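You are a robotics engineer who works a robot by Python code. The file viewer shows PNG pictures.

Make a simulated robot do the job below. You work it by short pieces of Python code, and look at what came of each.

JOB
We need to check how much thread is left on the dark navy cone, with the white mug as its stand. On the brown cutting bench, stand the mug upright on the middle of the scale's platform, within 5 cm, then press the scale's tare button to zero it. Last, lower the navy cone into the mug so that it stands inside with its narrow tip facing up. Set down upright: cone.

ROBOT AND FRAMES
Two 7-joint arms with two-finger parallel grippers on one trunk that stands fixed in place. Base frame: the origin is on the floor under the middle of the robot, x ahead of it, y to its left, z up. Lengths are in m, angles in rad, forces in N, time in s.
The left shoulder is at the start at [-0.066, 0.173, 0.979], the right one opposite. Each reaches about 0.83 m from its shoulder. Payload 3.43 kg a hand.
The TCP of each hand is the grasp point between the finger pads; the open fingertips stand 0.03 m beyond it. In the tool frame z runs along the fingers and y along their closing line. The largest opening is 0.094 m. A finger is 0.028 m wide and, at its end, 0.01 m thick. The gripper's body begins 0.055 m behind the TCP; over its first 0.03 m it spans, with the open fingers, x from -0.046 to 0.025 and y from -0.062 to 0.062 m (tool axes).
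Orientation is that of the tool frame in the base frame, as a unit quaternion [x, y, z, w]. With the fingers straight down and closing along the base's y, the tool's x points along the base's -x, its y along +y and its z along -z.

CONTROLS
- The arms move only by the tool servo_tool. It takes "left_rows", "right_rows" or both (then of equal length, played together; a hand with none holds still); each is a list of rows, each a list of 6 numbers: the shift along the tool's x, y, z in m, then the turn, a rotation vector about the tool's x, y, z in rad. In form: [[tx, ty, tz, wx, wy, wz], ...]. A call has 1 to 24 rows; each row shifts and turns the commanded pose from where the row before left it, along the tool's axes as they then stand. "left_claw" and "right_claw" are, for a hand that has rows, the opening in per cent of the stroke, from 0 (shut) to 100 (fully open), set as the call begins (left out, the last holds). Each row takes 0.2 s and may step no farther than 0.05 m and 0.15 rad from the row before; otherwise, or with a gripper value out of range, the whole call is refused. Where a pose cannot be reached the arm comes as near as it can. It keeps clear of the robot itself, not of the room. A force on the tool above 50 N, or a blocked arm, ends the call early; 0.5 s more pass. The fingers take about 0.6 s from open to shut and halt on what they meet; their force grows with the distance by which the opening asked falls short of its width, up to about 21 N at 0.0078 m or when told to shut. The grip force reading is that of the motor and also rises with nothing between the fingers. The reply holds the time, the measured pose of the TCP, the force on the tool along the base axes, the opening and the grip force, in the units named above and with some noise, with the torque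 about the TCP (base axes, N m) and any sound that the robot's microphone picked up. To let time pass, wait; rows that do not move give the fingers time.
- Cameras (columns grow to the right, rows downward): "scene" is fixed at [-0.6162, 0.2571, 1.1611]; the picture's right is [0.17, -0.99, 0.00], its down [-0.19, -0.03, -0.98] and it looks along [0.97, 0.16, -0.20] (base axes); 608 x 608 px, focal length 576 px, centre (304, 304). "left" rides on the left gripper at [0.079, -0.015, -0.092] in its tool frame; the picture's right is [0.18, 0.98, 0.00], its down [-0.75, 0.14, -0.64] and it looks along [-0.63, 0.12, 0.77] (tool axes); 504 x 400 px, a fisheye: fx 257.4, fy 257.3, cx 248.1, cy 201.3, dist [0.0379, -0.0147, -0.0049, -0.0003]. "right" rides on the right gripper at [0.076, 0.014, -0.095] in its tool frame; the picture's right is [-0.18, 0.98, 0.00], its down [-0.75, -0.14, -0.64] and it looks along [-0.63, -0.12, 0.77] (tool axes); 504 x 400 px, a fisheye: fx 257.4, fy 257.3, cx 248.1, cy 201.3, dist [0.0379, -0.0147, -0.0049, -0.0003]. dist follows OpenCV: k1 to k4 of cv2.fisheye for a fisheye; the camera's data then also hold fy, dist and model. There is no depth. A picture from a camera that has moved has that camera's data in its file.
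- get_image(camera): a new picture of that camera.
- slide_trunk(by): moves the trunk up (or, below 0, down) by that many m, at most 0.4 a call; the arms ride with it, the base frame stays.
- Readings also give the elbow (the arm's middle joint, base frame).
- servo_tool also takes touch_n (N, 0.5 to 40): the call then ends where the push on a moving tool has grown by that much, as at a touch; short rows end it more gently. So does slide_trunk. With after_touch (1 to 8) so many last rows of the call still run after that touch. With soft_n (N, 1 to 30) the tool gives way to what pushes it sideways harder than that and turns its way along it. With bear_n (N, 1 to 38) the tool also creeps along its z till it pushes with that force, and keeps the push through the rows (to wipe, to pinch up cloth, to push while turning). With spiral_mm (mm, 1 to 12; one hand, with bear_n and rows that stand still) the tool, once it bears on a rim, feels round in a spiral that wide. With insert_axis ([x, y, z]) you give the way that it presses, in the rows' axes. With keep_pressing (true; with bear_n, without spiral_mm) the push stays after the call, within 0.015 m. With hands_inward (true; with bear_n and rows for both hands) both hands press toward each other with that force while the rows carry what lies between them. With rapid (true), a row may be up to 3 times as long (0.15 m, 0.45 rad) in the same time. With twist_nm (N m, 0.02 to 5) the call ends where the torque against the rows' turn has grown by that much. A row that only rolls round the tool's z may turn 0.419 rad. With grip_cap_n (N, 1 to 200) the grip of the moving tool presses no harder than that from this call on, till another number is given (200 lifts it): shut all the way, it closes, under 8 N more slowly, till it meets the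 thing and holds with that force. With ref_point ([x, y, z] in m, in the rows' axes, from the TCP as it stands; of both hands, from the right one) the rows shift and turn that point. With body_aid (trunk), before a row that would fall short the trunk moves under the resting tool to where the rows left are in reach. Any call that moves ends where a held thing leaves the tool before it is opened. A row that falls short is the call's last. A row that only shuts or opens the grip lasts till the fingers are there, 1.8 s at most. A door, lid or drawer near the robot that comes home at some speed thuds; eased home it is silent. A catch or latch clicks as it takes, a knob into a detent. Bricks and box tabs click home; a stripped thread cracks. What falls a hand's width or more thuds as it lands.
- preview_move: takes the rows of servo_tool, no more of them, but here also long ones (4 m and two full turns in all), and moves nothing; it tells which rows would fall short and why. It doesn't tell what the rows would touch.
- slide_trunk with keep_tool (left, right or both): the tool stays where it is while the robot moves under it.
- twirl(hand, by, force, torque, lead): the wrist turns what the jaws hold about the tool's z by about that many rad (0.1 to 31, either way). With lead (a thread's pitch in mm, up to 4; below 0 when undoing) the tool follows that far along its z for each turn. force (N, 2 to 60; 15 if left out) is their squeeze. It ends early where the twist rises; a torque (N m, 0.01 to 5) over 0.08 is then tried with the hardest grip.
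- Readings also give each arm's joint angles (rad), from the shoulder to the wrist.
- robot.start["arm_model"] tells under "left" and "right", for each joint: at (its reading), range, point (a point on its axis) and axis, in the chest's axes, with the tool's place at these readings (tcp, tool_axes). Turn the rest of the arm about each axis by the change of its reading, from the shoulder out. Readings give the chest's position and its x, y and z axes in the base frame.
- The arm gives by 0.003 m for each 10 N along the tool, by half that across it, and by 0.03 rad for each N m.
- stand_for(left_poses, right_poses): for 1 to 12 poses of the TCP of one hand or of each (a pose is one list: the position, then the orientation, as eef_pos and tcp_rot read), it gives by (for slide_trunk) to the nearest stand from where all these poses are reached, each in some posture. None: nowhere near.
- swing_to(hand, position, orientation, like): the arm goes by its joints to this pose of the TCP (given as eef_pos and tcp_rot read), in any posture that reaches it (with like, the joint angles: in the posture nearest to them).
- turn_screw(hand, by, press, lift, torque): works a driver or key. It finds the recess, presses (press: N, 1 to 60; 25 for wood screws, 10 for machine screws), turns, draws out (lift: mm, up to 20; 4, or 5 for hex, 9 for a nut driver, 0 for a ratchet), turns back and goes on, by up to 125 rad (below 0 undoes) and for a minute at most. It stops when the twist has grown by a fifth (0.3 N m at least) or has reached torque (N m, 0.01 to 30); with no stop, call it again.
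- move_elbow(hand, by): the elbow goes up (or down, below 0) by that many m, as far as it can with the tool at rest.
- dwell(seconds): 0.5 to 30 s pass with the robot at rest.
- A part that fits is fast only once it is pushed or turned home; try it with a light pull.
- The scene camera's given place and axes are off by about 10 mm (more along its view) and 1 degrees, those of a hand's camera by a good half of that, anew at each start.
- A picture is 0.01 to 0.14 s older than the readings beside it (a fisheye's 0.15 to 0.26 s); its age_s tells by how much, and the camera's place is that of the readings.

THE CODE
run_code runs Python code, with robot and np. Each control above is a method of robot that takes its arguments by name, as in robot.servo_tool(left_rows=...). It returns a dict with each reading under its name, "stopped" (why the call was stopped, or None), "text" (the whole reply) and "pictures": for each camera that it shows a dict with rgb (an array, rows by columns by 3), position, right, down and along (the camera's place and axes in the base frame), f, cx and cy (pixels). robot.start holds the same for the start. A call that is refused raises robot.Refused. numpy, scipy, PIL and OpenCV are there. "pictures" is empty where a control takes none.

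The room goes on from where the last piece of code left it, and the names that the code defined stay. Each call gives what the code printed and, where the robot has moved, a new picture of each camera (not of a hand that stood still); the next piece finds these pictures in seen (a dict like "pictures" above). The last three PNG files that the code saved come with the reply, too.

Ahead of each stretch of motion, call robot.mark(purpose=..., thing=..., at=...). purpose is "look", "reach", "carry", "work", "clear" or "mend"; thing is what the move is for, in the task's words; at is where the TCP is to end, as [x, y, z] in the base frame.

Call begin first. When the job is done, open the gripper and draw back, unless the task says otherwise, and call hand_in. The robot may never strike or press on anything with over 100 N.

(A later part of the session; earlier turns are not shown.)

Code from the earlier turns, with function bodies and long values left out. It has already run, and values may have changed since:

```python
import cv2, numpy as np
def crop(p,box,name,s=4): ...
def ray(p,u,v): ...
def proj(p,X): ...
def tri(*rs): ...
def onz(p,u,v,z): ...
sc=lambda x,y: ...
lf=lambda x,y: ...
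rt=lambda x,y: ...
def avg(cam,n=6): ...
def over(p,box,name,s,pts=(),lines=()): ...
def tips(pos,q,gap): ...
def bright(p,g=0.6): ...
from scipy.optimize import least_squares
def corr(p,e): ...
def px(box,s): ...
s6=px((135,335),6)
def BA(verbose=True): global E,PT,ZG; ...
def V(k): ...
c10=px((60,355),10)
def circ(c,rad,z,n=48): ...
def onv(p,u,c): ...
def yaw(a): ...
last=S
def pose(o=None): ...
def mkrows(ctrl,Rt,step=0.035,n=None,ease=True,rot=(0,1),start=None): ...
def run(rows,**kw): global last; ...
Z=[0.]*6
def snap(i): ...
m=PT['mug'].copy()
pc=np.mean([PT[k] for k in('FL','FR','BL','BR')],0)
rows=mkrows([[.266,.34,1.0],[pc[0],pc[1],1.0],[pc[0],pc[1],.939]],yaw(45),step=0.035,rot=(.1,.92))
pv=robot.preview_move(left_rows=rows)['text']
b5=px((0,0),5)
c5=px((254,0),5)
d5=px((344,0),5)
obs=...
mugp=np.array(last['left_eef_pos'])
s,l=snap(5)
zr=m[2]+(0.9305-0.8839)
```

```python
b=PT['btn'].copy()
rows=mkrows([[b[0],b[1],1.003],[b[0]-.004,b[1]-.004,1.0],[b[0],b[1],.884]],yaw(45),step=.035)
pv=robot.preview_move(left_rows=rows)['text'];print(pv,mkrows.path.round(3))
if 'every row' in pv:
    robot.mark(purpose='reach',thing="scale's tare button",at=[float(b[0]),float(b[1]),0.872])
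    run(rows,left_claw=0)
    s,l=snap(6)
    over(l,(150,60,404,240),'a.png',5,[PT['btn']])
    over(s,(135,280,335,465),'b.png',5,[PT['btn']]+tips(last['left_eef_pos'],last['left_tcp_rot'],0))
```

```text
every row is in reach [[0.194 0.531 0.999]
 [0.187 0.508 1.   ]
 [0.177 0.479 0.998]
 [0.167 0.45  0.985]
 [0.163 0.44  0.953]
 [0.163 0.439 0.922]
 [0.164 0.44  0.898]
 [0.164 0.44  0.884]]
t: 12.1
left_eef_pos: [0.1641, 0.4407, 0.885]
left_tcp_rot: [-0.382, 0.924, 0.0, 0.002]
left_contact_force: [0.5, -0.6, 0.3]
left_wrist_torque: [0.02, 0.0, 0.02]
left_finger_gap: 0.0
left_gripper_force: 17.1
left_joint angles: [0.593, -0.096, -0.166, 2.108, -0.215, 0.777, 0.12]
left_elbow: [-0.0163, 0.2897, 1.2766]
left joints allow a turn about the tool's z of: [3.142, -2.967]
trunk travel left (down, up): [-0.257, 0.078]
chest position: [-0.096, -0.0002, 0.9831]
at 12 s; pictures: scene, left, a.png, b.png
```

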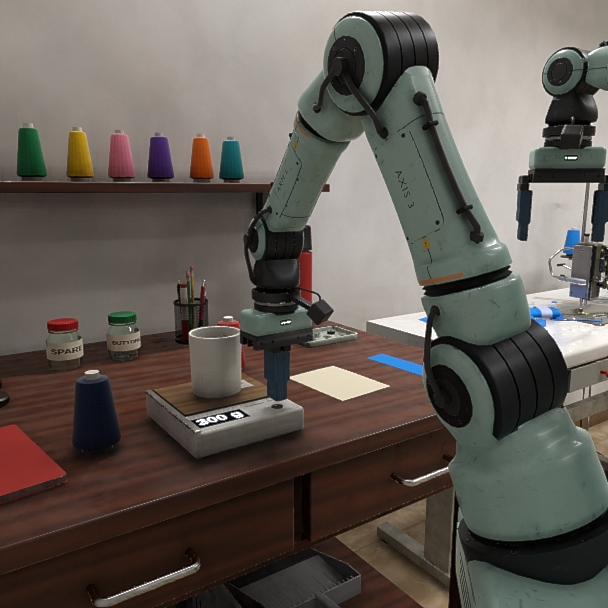

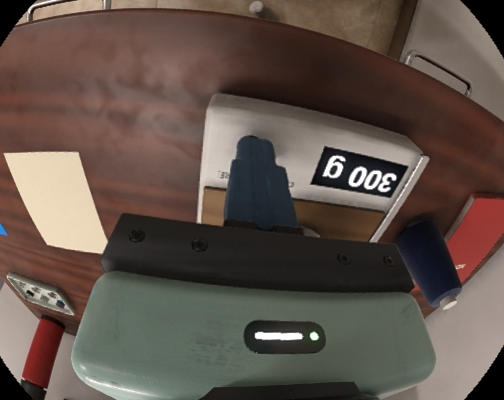

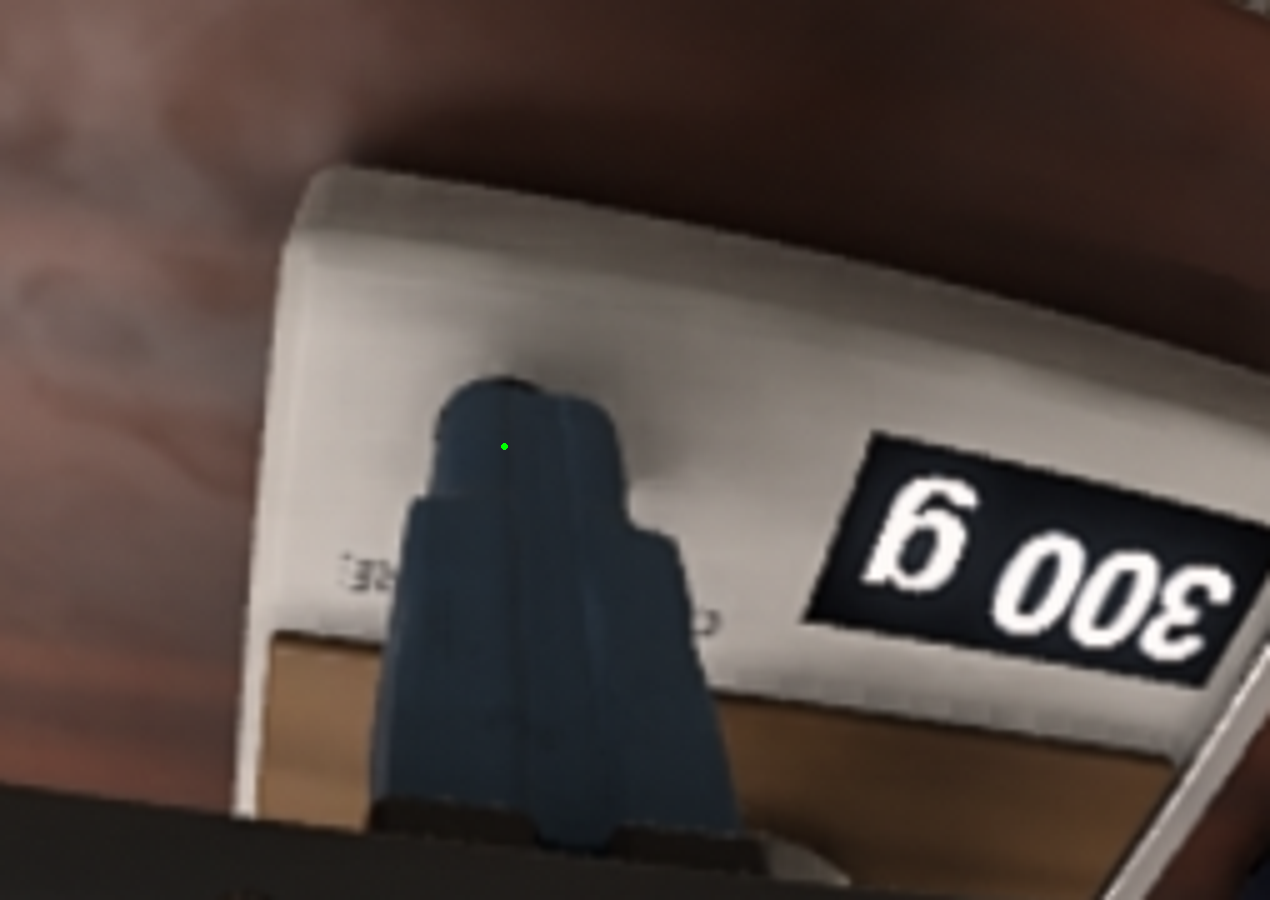

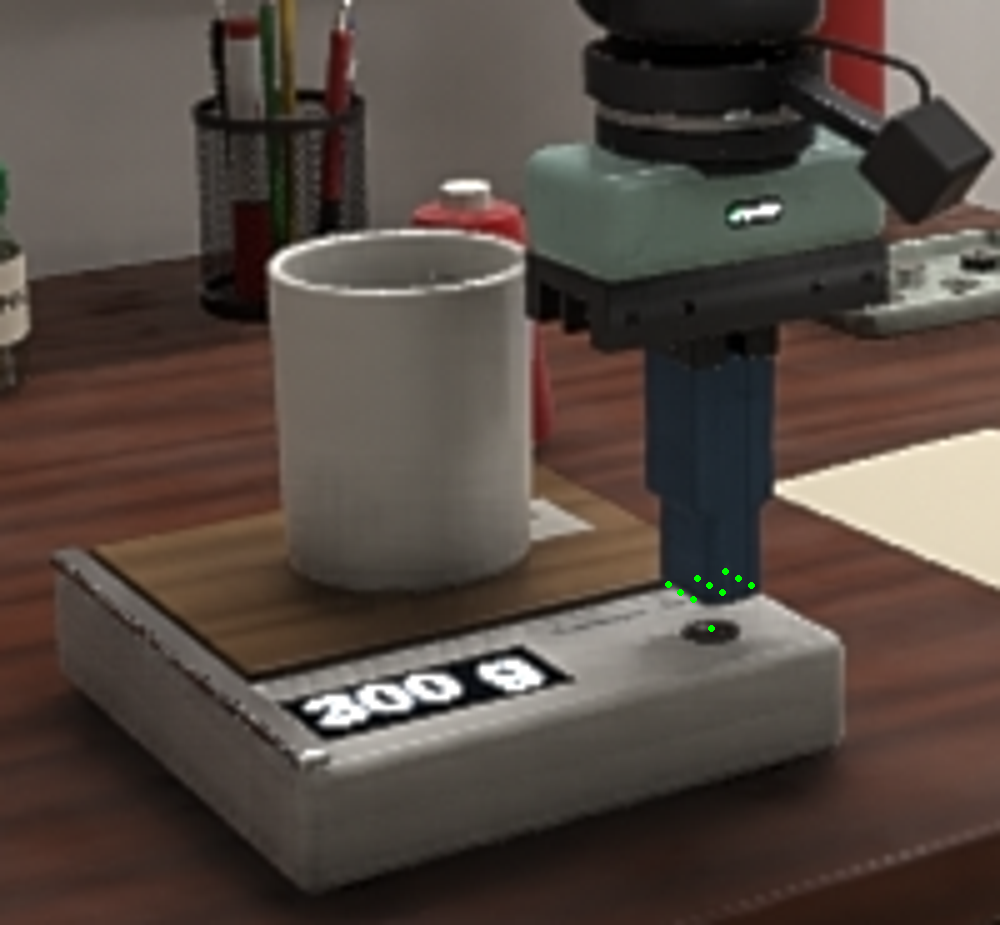

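```python
robot.mark(purpose='work',thing="scale's tare button",at=[float(b[0]),float(b[1]),0.870])
run([[0,0,.005,0,0,0],[0,0,.004,0,0,0]]+[[0,0,.002,0,0,0]]*6+[[0,0,-.014,0,0,0]],touch_n=6.0,after_touch=1)
s,l=snap(7)
over(s,(135,280,335,465),'b.png',5)
```

```text
t: 14.7
left_eef_pos: [0.1638, 0.4398, 0.8843]
left_tcp_rot: [-0.382, 0.924, 0.0, 0.002]
left_contact_force: [0.8, 0.5, 0.2]
left_wrist_torque: [-0.01, 0.02, 0.0]
left_finger_gap: 0.0
left_gripper_force: 16.8
left_joint angles: [0.59, -0.093, -0.169, 2.107, -0.215, 0.773, 0.12]
left_elbow: [-0.016, 0.2921, 1.2794]
left joints allow a turn about the tool's z of: [3.142, -2.793]
a touch in row 7; it went on from row 9
trunk travel left (down, up): [-0.257, 0.078]
chest position: [-0.096, -0.0002, 0.9831]
heard: click
at 15 s; pictures: scene, b.png
```

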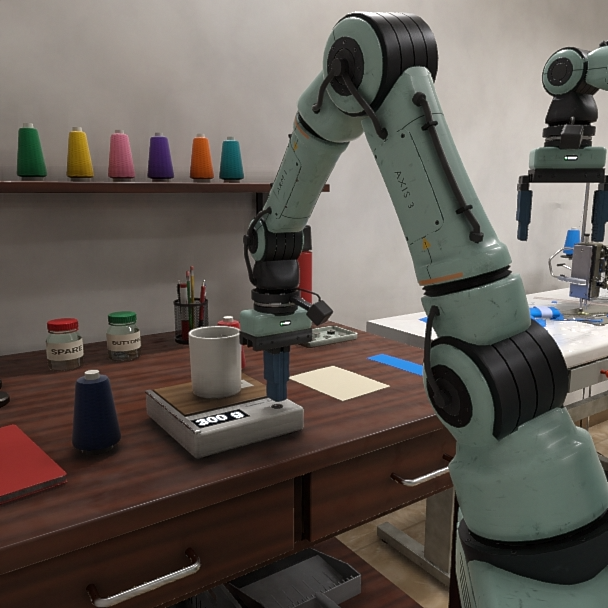

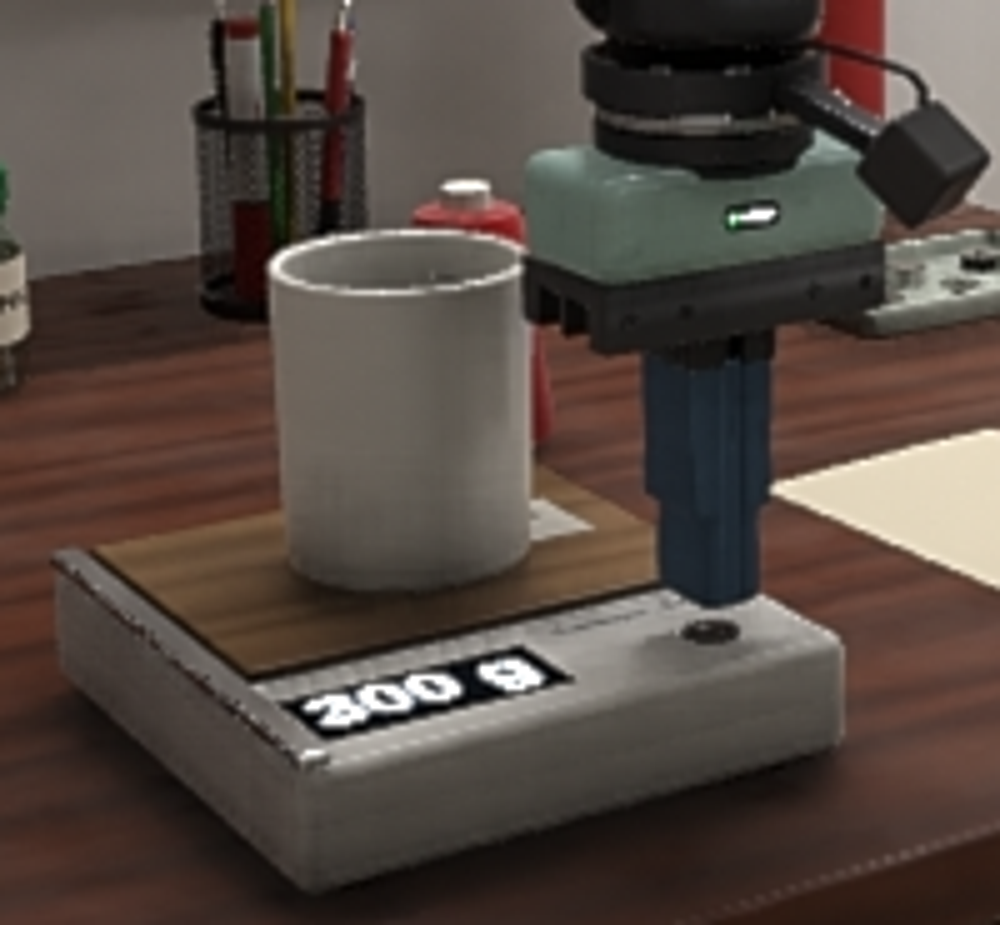

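```python
last=robot.dwell(seconds=1.0);print(last['text'])
s,l=snap(8)
over(s,(135,280,335,465),'b.png',4)
over(l,(0,0,504,400),'a.png',3,[PT[k] for k in('p1','p2','p3','FR','FL','D1','D2','tip')])
```

```text
t: 15.7
left_eef_pos: [0.1638, 0.44, 0.8843]
left_tcp_rot: [-0.382, 0.924, 0.0, 0.002]
left_contact_force: [-0.6, -0.1, 1.1]
left_mean force: [-0.09, 0.08, -0.2]
left_wrist_torque: [0.01, 0.01, -0.02]
left_finger_gap: 0.0
left_gripper_force: 16.7
left_joint angles: [0.592, -0.091, -0.169, 2.107, -0.215, 0.773, 0.12]
left_elbow: [-0.016, 0.2921, 1.2794]
right_eef_pos: [0.2953, 0.0377, 1.1113]
right_tcp_rot: [0.001, 1.0, 0.0, 0.0]
right_contact_force: [0.1, -0.7, 0.3]
right_mean force: [-0.18, 0.06, 0.0]
right_wrist_torque: [0.03, -0.01, 0.02]
right_finger_gap: 0.094
right_gripper_force: 0.0
right_joint angles: [-0.876, 0.37, -0.063, 1.297, -0.333, 1.618, 0.796]
right_elbow: [0.0797, -0.1666, 1.2701]
trunk travel left (down, up): [-0.257, 0.078]
chest position: [-0.096, -0.0003, 0.9831]
chest axes: [[0.9872, 0.0, -0.1593], [0.0, 1.0, 0.0], [0.1593, 0.0, 0.9872]]
at 16 s; pictures: scene, b.png, a.png
```

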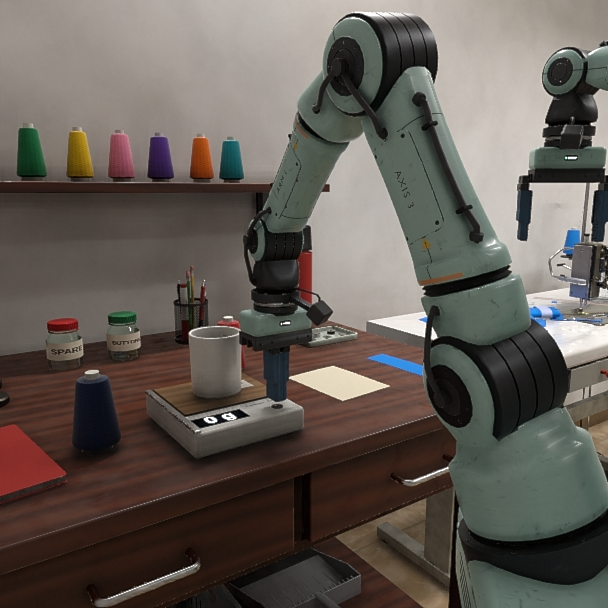

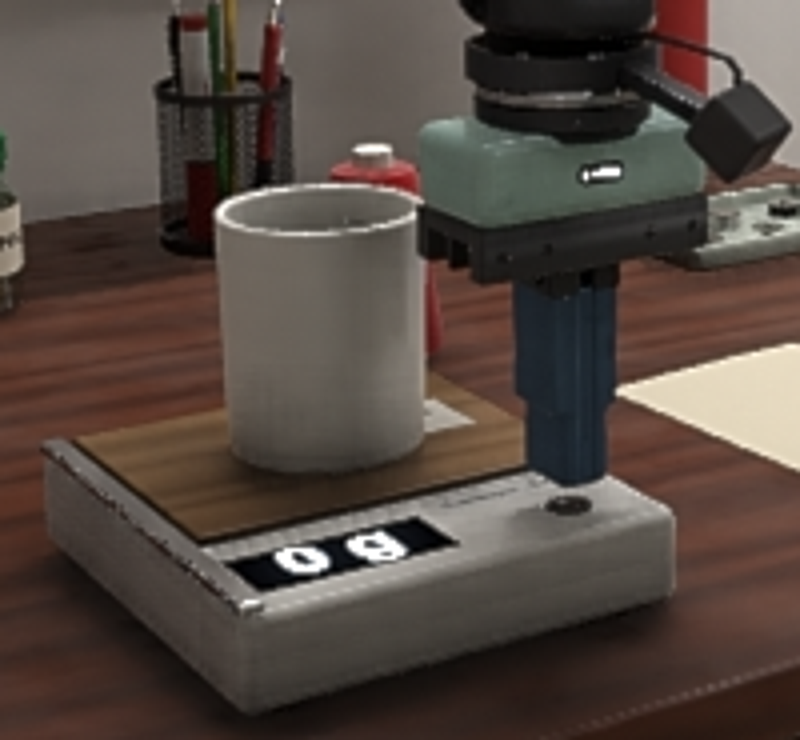

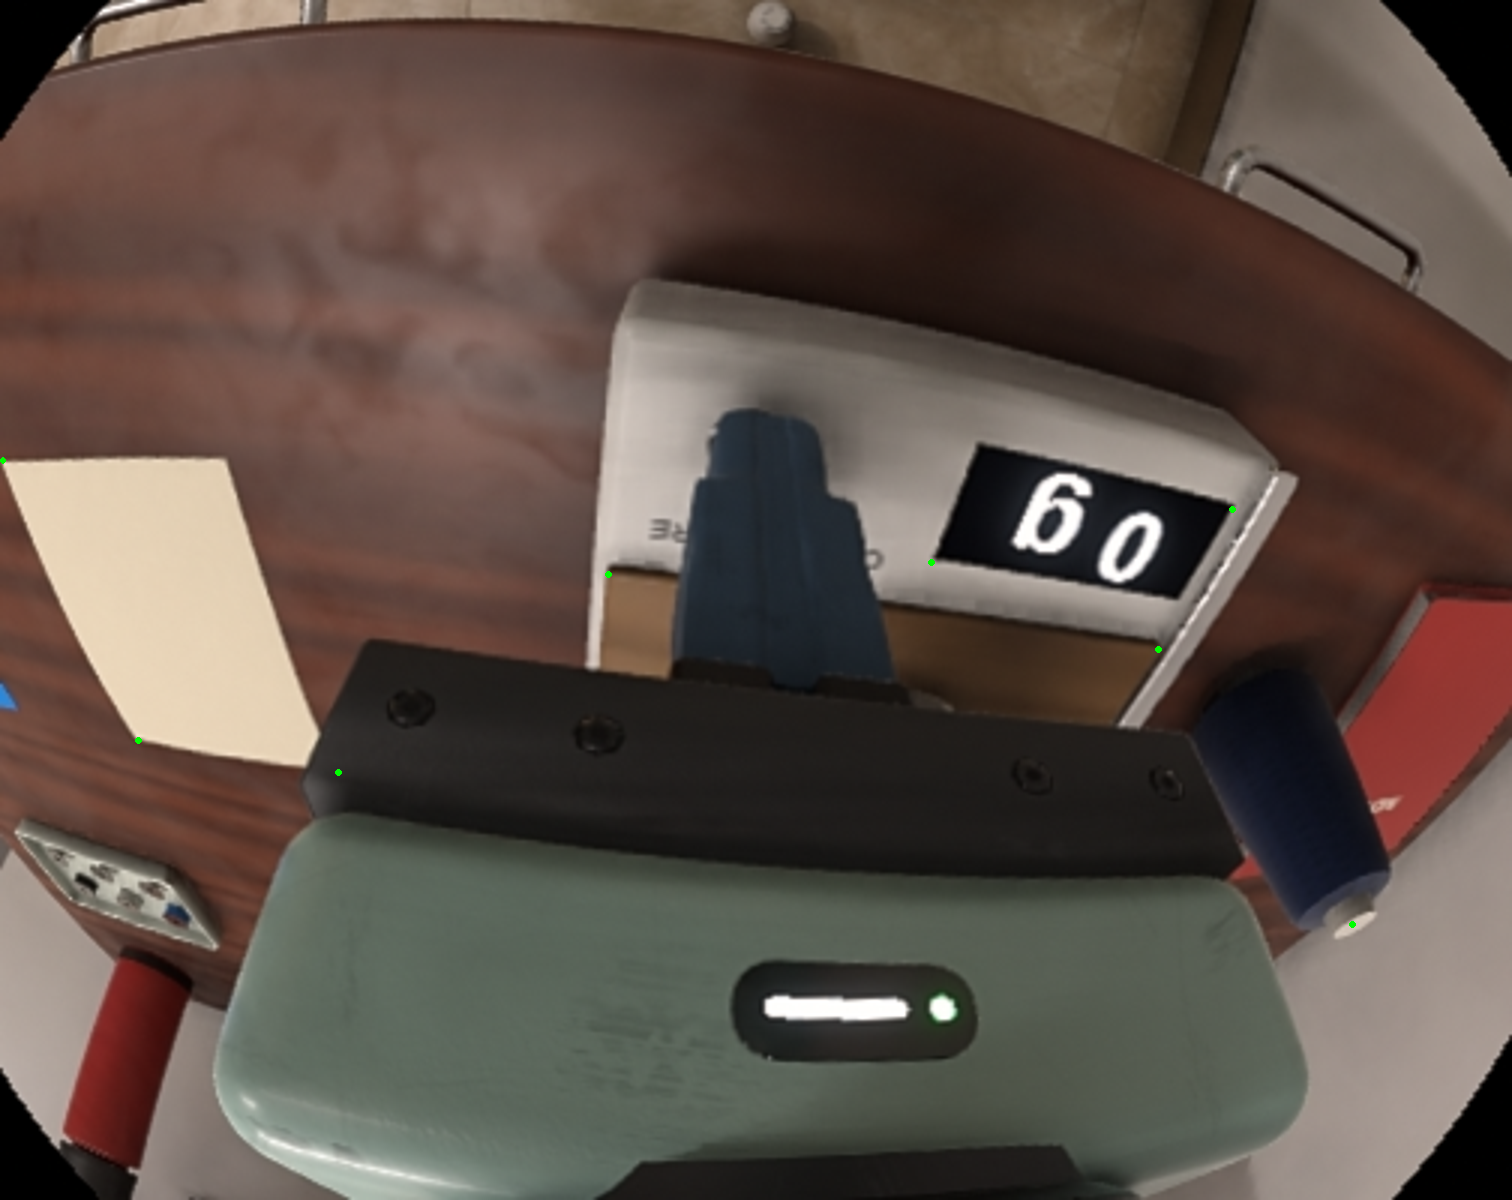

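```python
e3=px((0,0),3); e5=px((100,0),5); s5=px((135,280),5)
obs+=[('l8','p3',e3(2,461)),('l8','p2',e3(138,741)),('l8','D1',e3(933,560)),('l8','D2',e3(1236,506)),('l8','tip',e3(1355,925)),('l8','FR',e3(608,573))]
BA(False); print(PT['tip'],ZG)
l=V('l5')
# floor of mug relative to rim, from the same picture
def fitc(P):
    P=np.array(P)[:,:2]; o=least_squares(lambda x:np.linalg.norm(P-x[:2],axis=1)-x[2],np.r_[P.mean(0),.03]); return o.x.round(4),o.fun.round(4)
print('outer',fitc([onz(l,*e5(*u),.939) for u in [(477,690),(1034,690),(755,926),(755,432),(560,858),(950,858)]]))
print('inner',fitc([onz(l,*e5(*u),.939) for u in [(503,690),(1008,690),(755,906),(755,459),(585,522),(900,503)]]))
for z in(.845,.85,.855,.86): print(z,fitc([onz(l,*e5(*u),z) for u in [(583,530),(600,580),(660,638),(755,661),(850,638),(895,592),(915,530)]]))
c=PT['tip'].copy()
rows=mkrows([[.15,.43,1.03],[c[0]-.012,c[1]-.015,1.05],[c[0],c[1],.962]],yaw(70),step=.042,rot=(.15,.9))
pv=robot.preview_move(left_rows=rows)['text'];print(pv); print(np.c_[mkrows.path,np.linalg.norm(mkrows.path[:,:2]-mugp[:2],axis=1)].round(3))
```

```text
[0.06554738 0.67549005 0.90954189] {'b': np.float64(0.80027150226481), 'p': np.float64(0.8440561788731931)}
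outer (array([0.1986, 0.5478, 0.0406]), array([ 0.0003,  0.0002, -0.0005, -0.0003,  0.0001,  0.0002]))
inner (array([0.1987, 0.5477, 0.0365]), array([ 0.0004,  0.0004, -0.0003,  0.0001, -0.0002, -0.0004]))
0.845 (array([0.1987, 0.5486, 0.0355]), array([ 0.0001,  0.0002, -0.0003, -0.0007,  0.0008,  0.0005, -0.0007]))
0.85 (array([0.1978, 0.5473, 0.0348]), array([ 0.0001,  0.0002, -0.0003, -0.0007,  0.0008,  0.0004, -0.0007]))
0.855 (array([0.1969, 0.5459, 0.0342]), array([ 0.0001,  0.0002, -0.0003, -0.0007,  0.0008,  0.0005, -0.0007]))
0.86 (array([0.1961, 0.5446, 0.0335]), array([ 0.0001,  0.0003, -0.0003, -0.0007,  0.0008,  0.0004, -0.0006]))
every row is in reach
[[0.162 0.44  0.898 0.111]
 [0.158 0.443 0.919 0.11 ]
 [0.151 0.452 0.946 0.104]
 [0.14  0.471 0.971 0.093]
 [0.127 0.499 0.992 0.084]
 [0.112 0.532 1.007 0.087]
 [0.097 0.568 1.014 0.103]
 [0.084 0.603 1.014 0.128]
 [0.073 0.634 1.006 0.153]
 [0.066 0.658 0.992 0.174]
 [0.065 0.671 0.975 0.184]
 [0.066 0.675 0.962 0.186]]
at 16 s; pictures: scene
```

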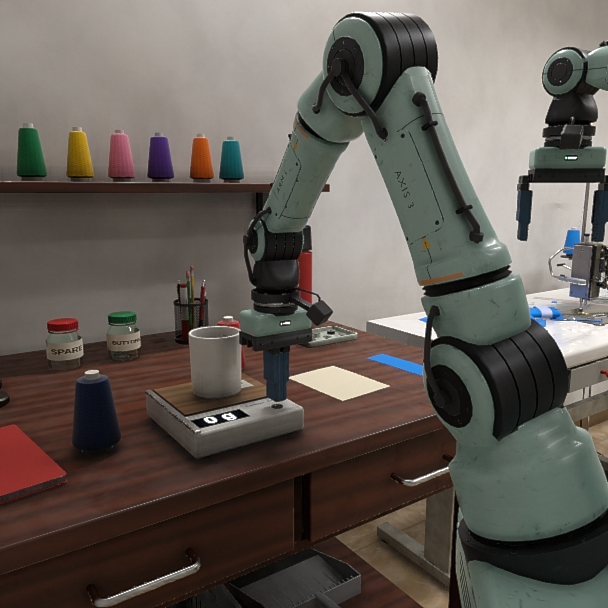

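```python
robot.mark(purpose='reach',thing='navy cone',at=[float(c[0]),float(c[1]),0.917])
run(rows,left_claw=68)
s,l=snap(9)
def cone(c,dz=0): return [circ(c,.0095,.9095+dz),circ(c,.0208,.900+dz),circ(c,.032,.812+dz)]
over(bright(l,.8),(130,40,384,240),'a.png',5,[c],cone(c))
over(bright(s,.8),(30,290,170,465),'b.png',6,tips(last['left_eef_pos'],last['left_tcp_rot'],last['left_finger_gap']),cone(c))
```

```text
t: 18.5
left_eef_pos: [0.0666, 0.676, 0.962]
left_tcp_rot: [-0.575, 0.818, 0.001, -0.001]
left_contact_force: [-0.2, 0.2, 0.3]
left_wrist_torque: [-0.01, -0.01, 0.04]
left_finger_gap: 0.0636
left_gripper_force: 0.1
left_joint angles: [0.929, 0.307, -0.559, 1.19, 0.278, 1.321, -0.258]
left_elbow: [0.0326, 0.3805, 1.2069]
left joints allow a turn about the tool's z of: [2.793, -3.491]
trunk travel left (down, up): [-0.257, 0.078]
chest position: [-0.096, -0.0003, 0.9831]
at 18 s; pictures: scene, left, a.png, b.png
```

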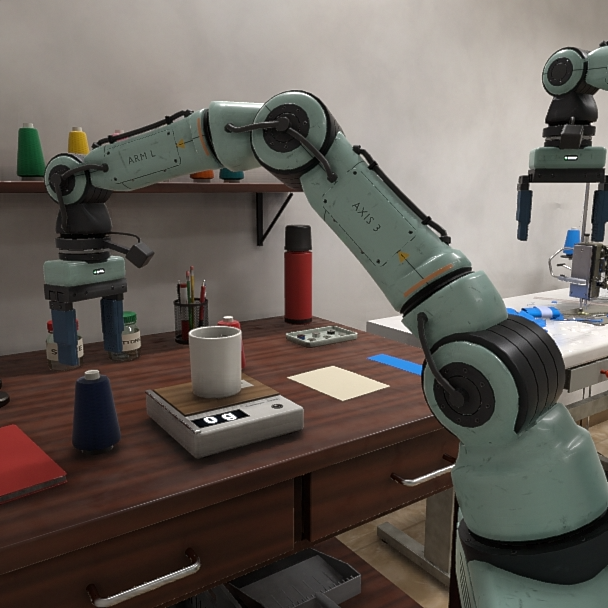

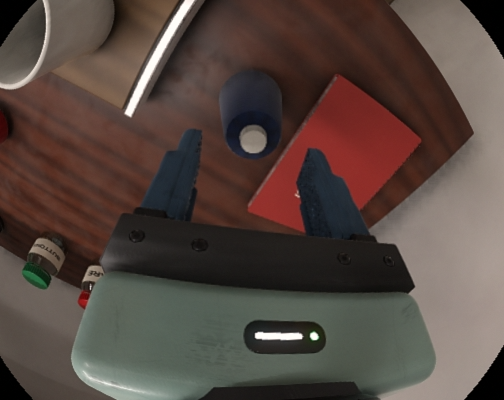

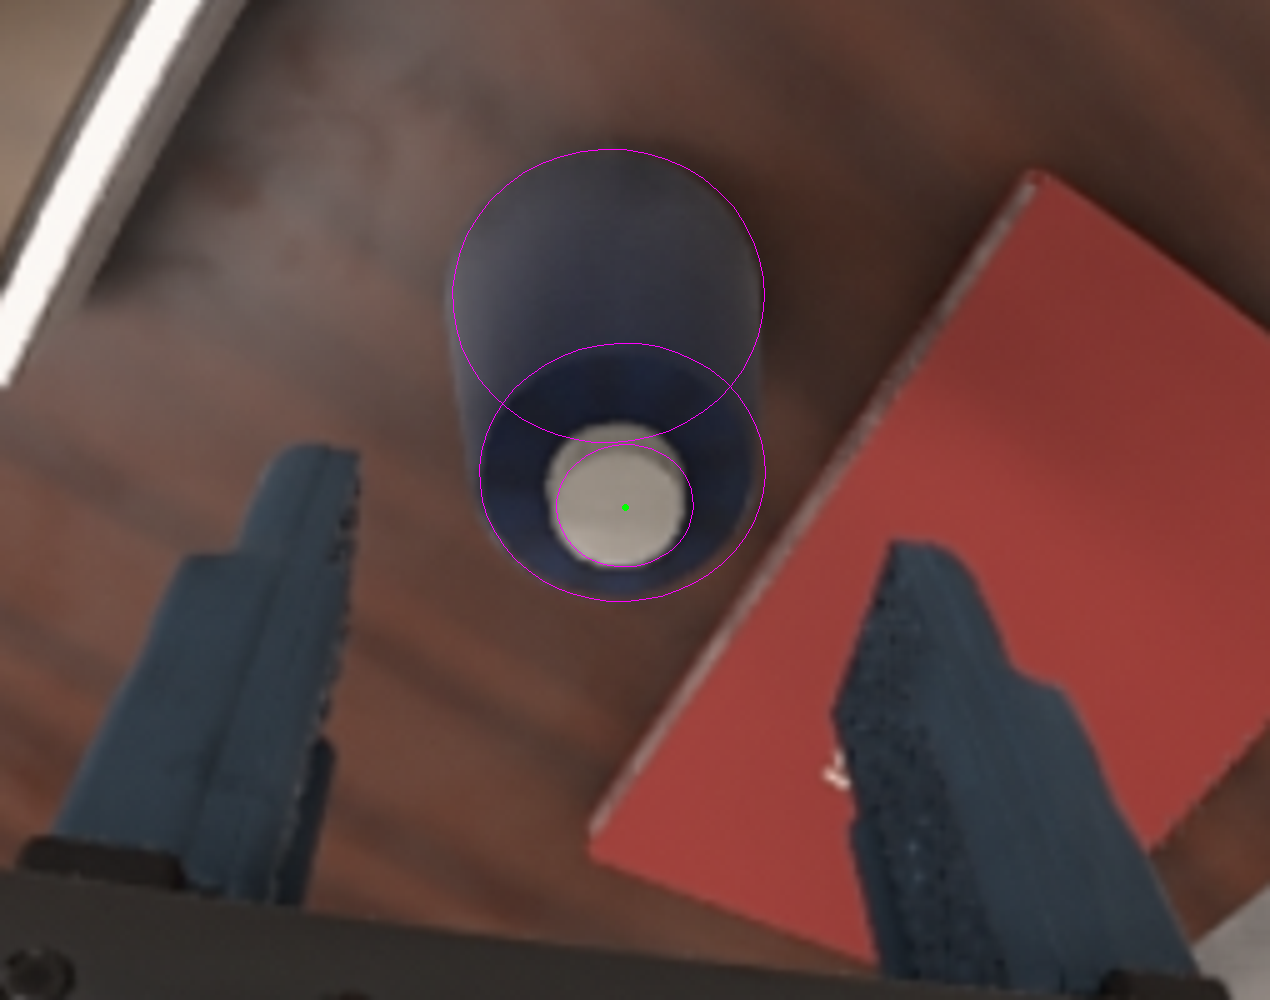

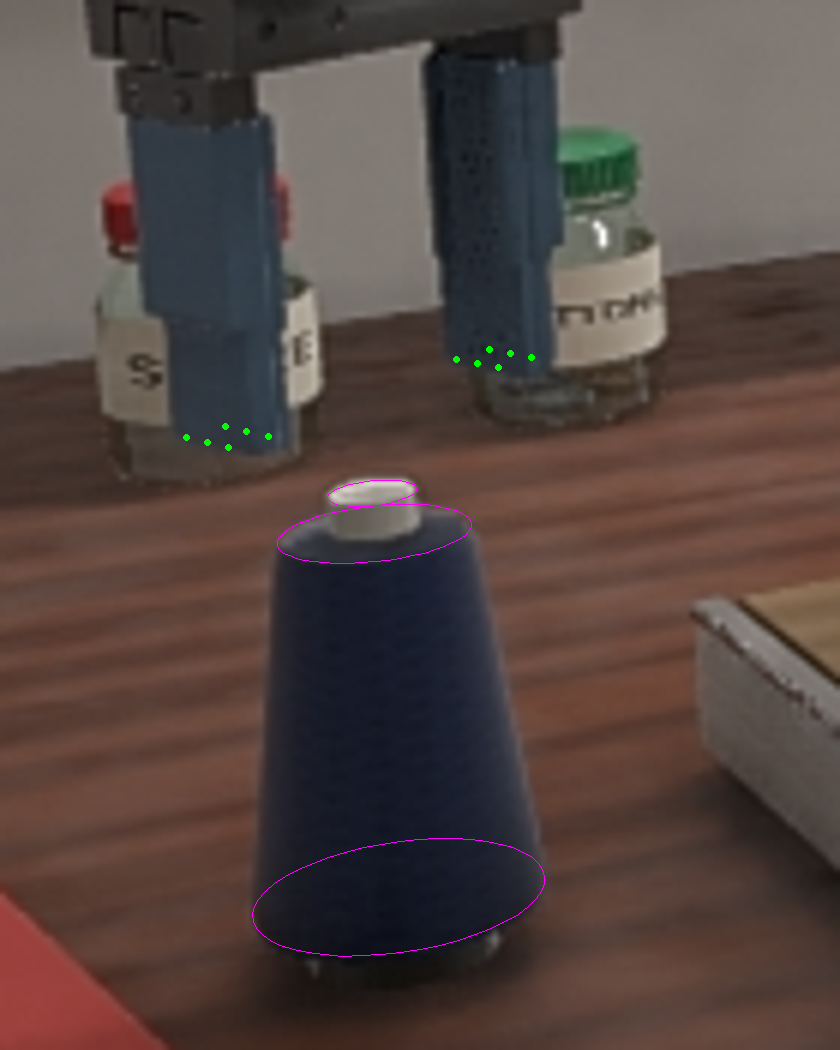

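```python
g=np.array([.0662,.6753,.9185])
run(mkrows([g],yaw(70),step=.018))
run([Z],left_claw=0)
s,l=snap(10)
over(bright(l,.8),(130,40,384,240),'a.png',5,[c],cone(g))
over(bright(s,.8),(30,290,170,465),'b.png',6,[],cone(g))
```

```text
t: 19.8
left_eef_pos: [0.067, 0.6773, 0.9201]
left_tcp_rot: [-0.571, 0.821, 0.003, -0.002]
left_contact_force: [0.8, -0.9, 0.0]
left_wrist_torque: [0.01, -0.01, 0.0]
left_finger_gap: 0.0636
left_gripper_force: 0.0
left_joint angles: [0.932, 0.346, -0.546, 1.274, 0.298, 1.206, -0.288]
left_elbow: [0.0374, 0.3876, 1.1976]
left joints allow a turn about the tool's z of: [2.793, -3.665]
trunk travel left (down, up): [-0.257, 0.078]
chest position: [-0.096, -0.0003, 0.9831]
t: 20.7
left_eef_pos: [0.0667, 0.6769, 0.9201]
left_tcp_rot: [-0.57, 0.821, 0.002, -0.001]
left_contact_force: [0.2, 0.2, 0.4]
left_mean force: [0.04, -0.05, 0.33]
left_wrist_torque: [-0.04, -0.01, 0.01]
left_finger_gap: 0.0458
left_gripper_force: 20.7
left_joint angles: [0.932, 0.342, -0.545, 1.278, 0.298, 1.203, -0.29]
left_elbow: [0.0348, 0.3871, 1.1982]
left joints allow a turn about the tool's z of: [2.793, -3.665]
trunk travel left (down, up): [-0.257, 0.078]
chest position: [-0.096, -0.0003, 0.9831]
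at 21 s; pictures: scene, left, a.png, b.png
```

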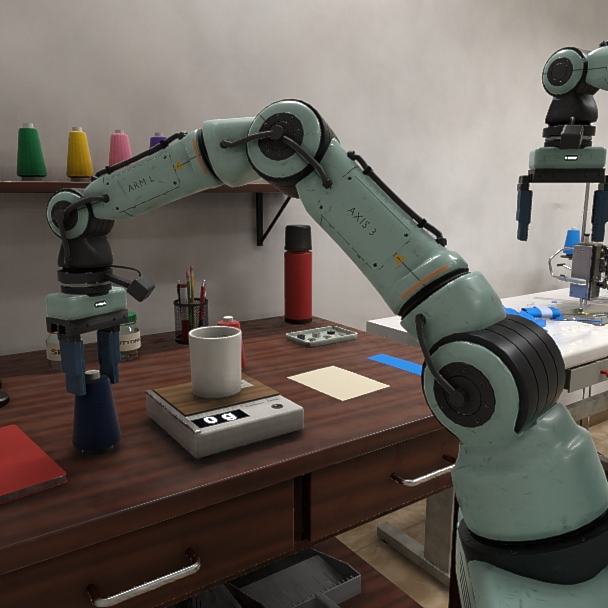

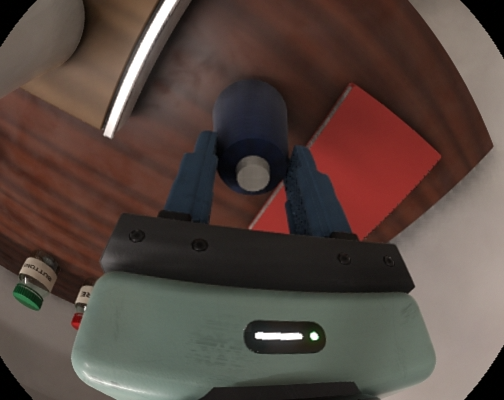

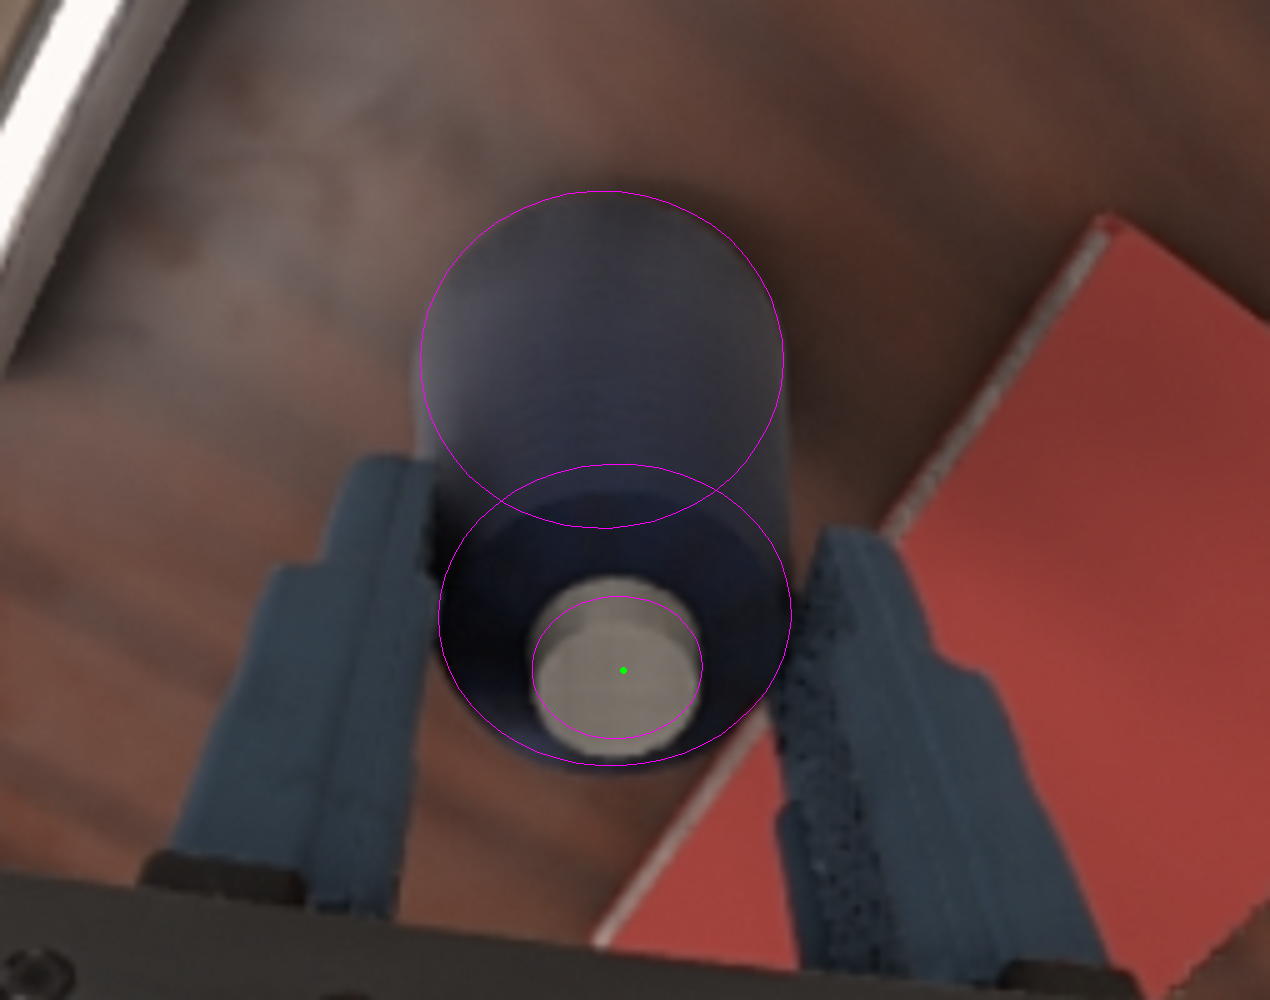

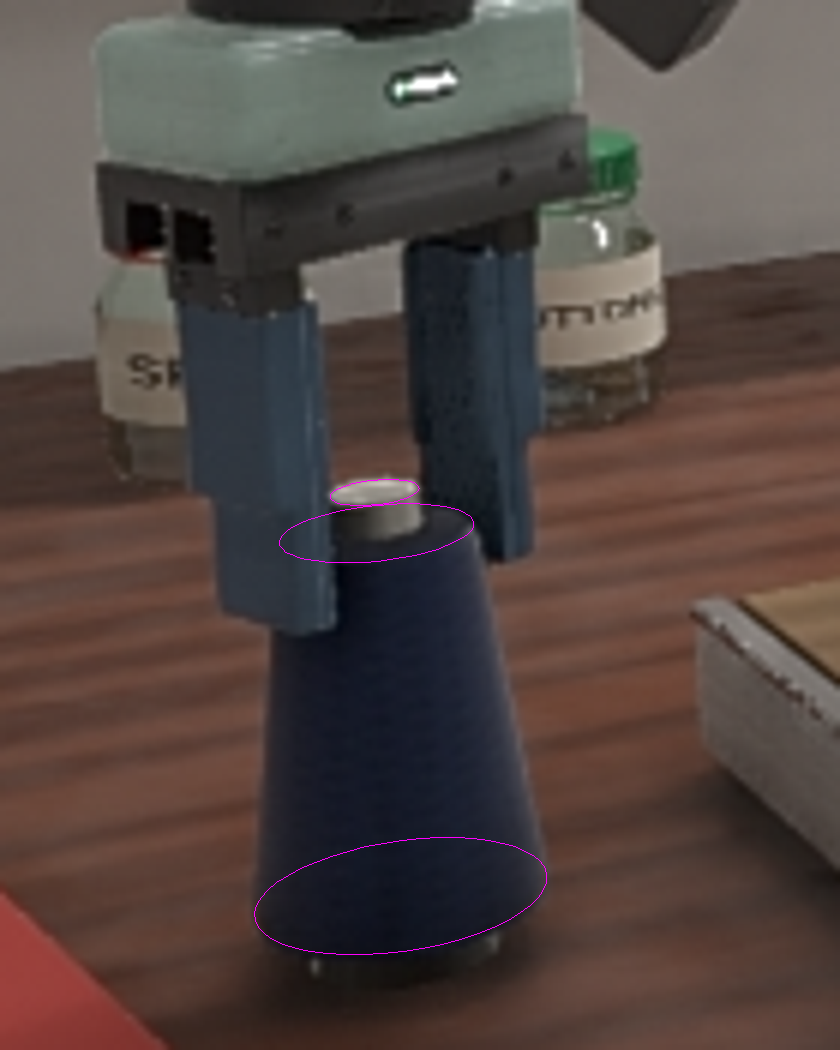

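```python
gp,gR=pose()
mc=np.array([.1983,.5467])
rows=mkrows([[gp[0],gp[1],1.06],[gp[0]+.01,gp[1]-.01,1.12],[mc[0],mc[1],1.11],[mc[0],mc[1],1.072]],gR,step=.028)
pv=robot.preview_move(left_rows=rows)['text'];print(pv); dd=np.linalg.norm(mkrows.path[:,:2]-mc,axis=1); print(np.c_[mkrows.path,dd].round(3))
if 'every row' in pv and mkrows.path[dd<.095,2].min()>1.07:
    robot.mark(purpose='carry',thing='navy cone',at=[float(mc[0]),float(mc[1]),0.971])
    run(rows+[Z])
    s,l=snap(11)
    p,_=pose()
    over(bright(l,.8),(130,0,384,220),'a.png',5,[],cone(p,p[2]-gp[2])+[circ(mc,.0365,.939)])
    over(bright(s,.8),(150,220,290,410),'b.png',6,[],cone(p,p[2]-gp[2])+[circ(mc,.0405,.939)])
```

```text
every row is in reach
[[0.067 0.677 0.929 0.185]
 [0.067 0.677 0.942 0.185]
 [0.067 0.676 0.959 0.184]
 [0.068 0.675 0.98  0.183]
 [0.07  0.673 1.003 0.18 ]
 [0.075 0.669 1.027 0.174]
 [0.082 0.661 1.051 0.163]
 [0.095 0.649 1.072 0.146]
 [0.111 0.633 1.087 0.123]
 [0.129 0.615 1.095 0.098]
 [0.146 0.598 1.098 0.073]
 [0.163 0.582 1.097 0.05 ]
 [0.177 0.567 1.094 0.029]
 [0.189 0.556 1.088 0.013]
 [0.196 0.549 1.08  0.003]
 [0.198 0.547 1.072 0.   ]]
t: 24.3
left_eef_pos: [0.1966, 0.5464, 1.0743]
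left_tcp_rot: [-0.571, 0.821, 0.003, 0.0]
left_contact_force: [-0.5, 0.9, -1.3]
left_wrist_torque: [0.0, -0.01, -0.06]
left_finger_gap: 0.0458
left_gripper_force: 21.1
left_joint angles: [0.483, 0.026, -0.365, 1.239, -0.099, 1.51, 0.326]
left_elbow: [0.0113, 0.3136, 1.2623]
left joints allow a turn about the tool's z of: [3.316, -2.618]
trunk travel left (down, up): [-0.257, 0.078]
chest position: [-0.096, -0.0002, 0.983]
at 24 s; pictures: scene, left, a.png, b.png
```

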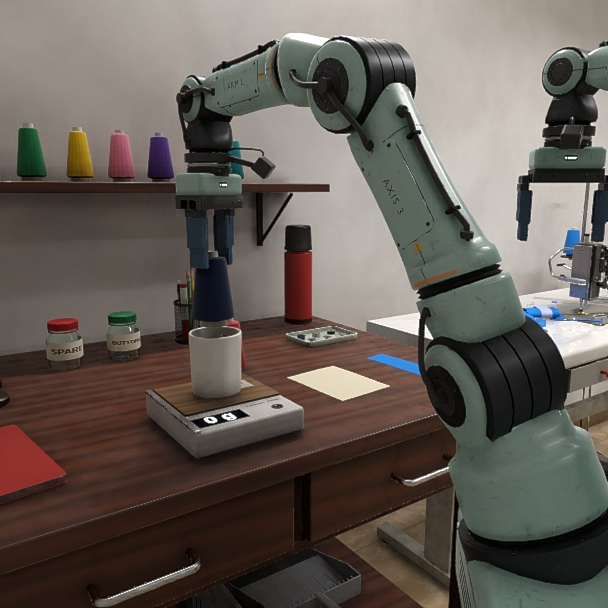

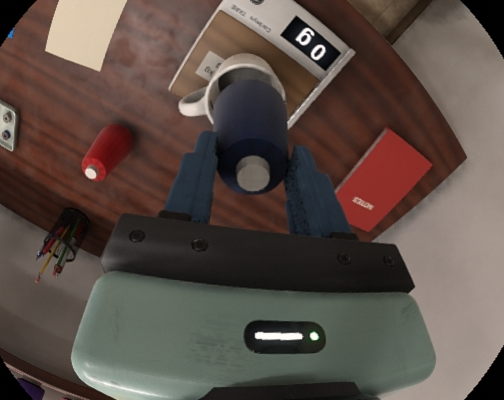

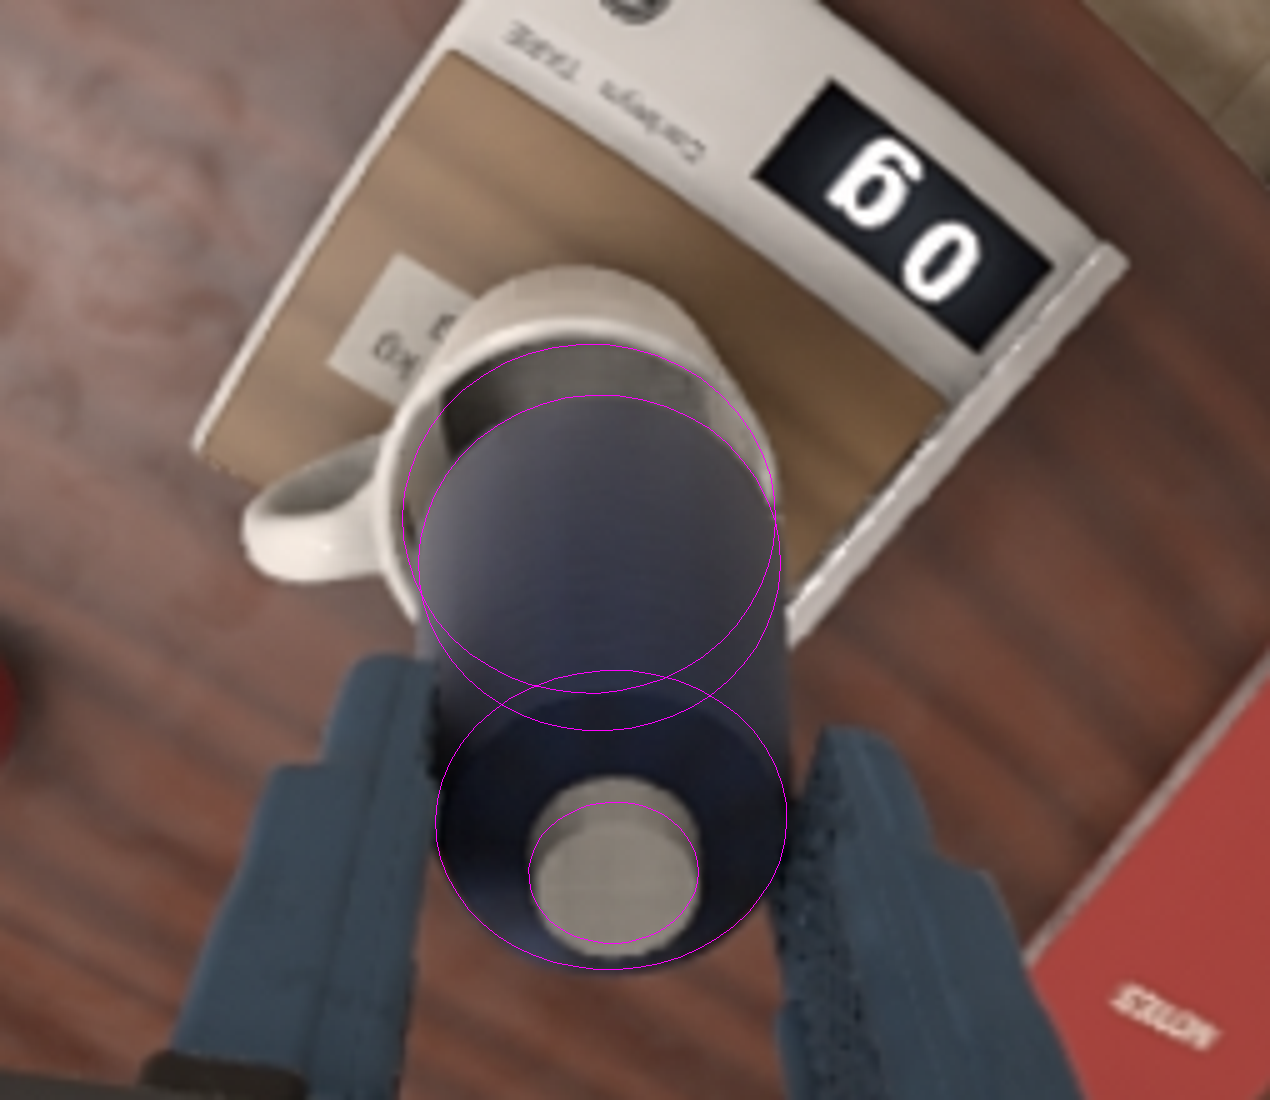

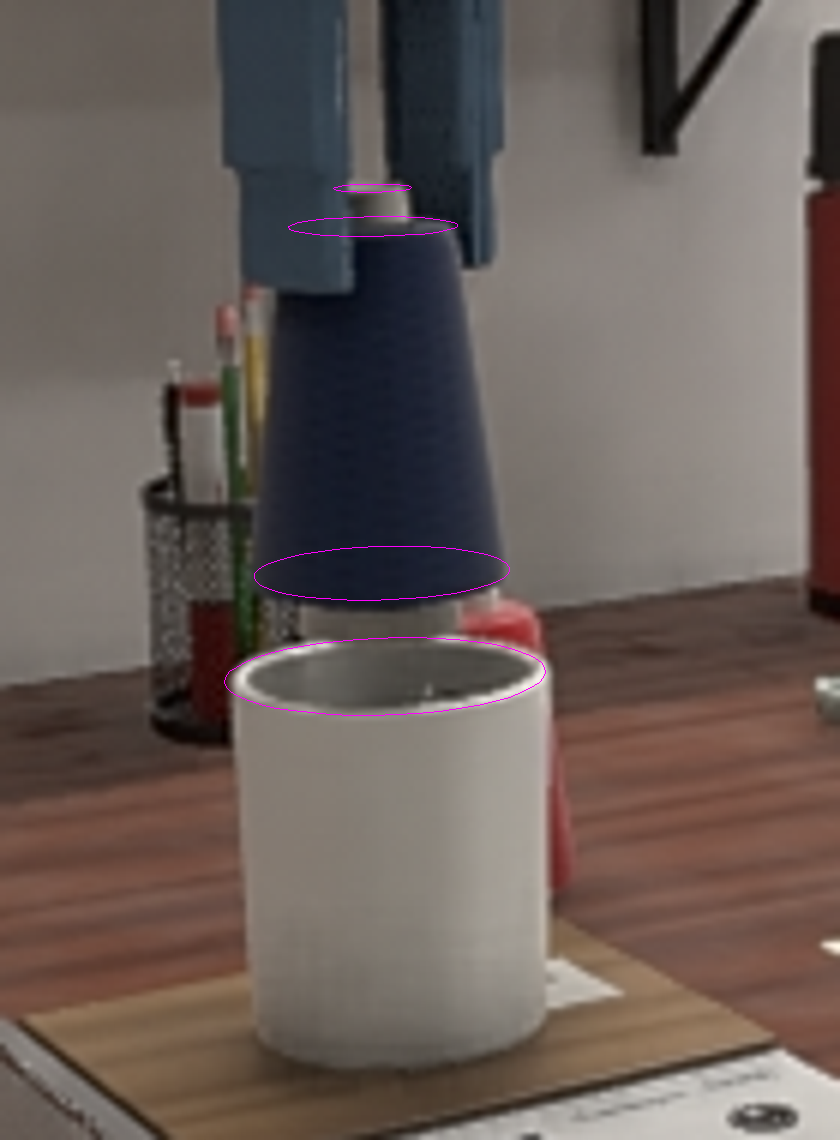

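```python
p,Rc=pose()
def brow(d): return [float(x) for x in Rc.inv().apply(d)]+[0,0,0]
run([brow([.002,-.001,-.004]),brow([.0009,-.0006,-.005])]+[brow([0,0,-.005])]*7,touch_n=2.5)
s,l=snap(12)
p,_=pose()
over(bright(l,.8),(130,0,384,220),'a.png',5,[],[circ(p,.0365,.939)])
over(bright(s,.8),(150,240,290,430),'b.png',6,[],cone(p,p[2]-gp[2])+[circ(p,.0405,.939)])
```

```text
t: 26.6
left_eef_pos: [0.2004, 0.5447, 1.028]
left_tcp_rot: [-0.571, 0.821, 0.002, -0.001]
left_contact_force: [-1.1, -0.7, -0.1]
left_wrist_torque: [0.03, -0.03, 0.0]
left_finger_gap: 0.0458
left_gripper_force: 21.1
left_joint angles: [0.485, 0.03, -0.368, 1.386, -0.099, 1.36, 0.337]
left_elbow: [0.0116, 0.3131, 1.2621]
left joints allow a turn about the tool's z of: [3.316, -2.618]
trunk travel left (down, up): [-0.257, 0.078]
chest position: [-0.096, -0.0002, 0.9831]
at 27 s; pictures: scene, left, a.png, b.png
```

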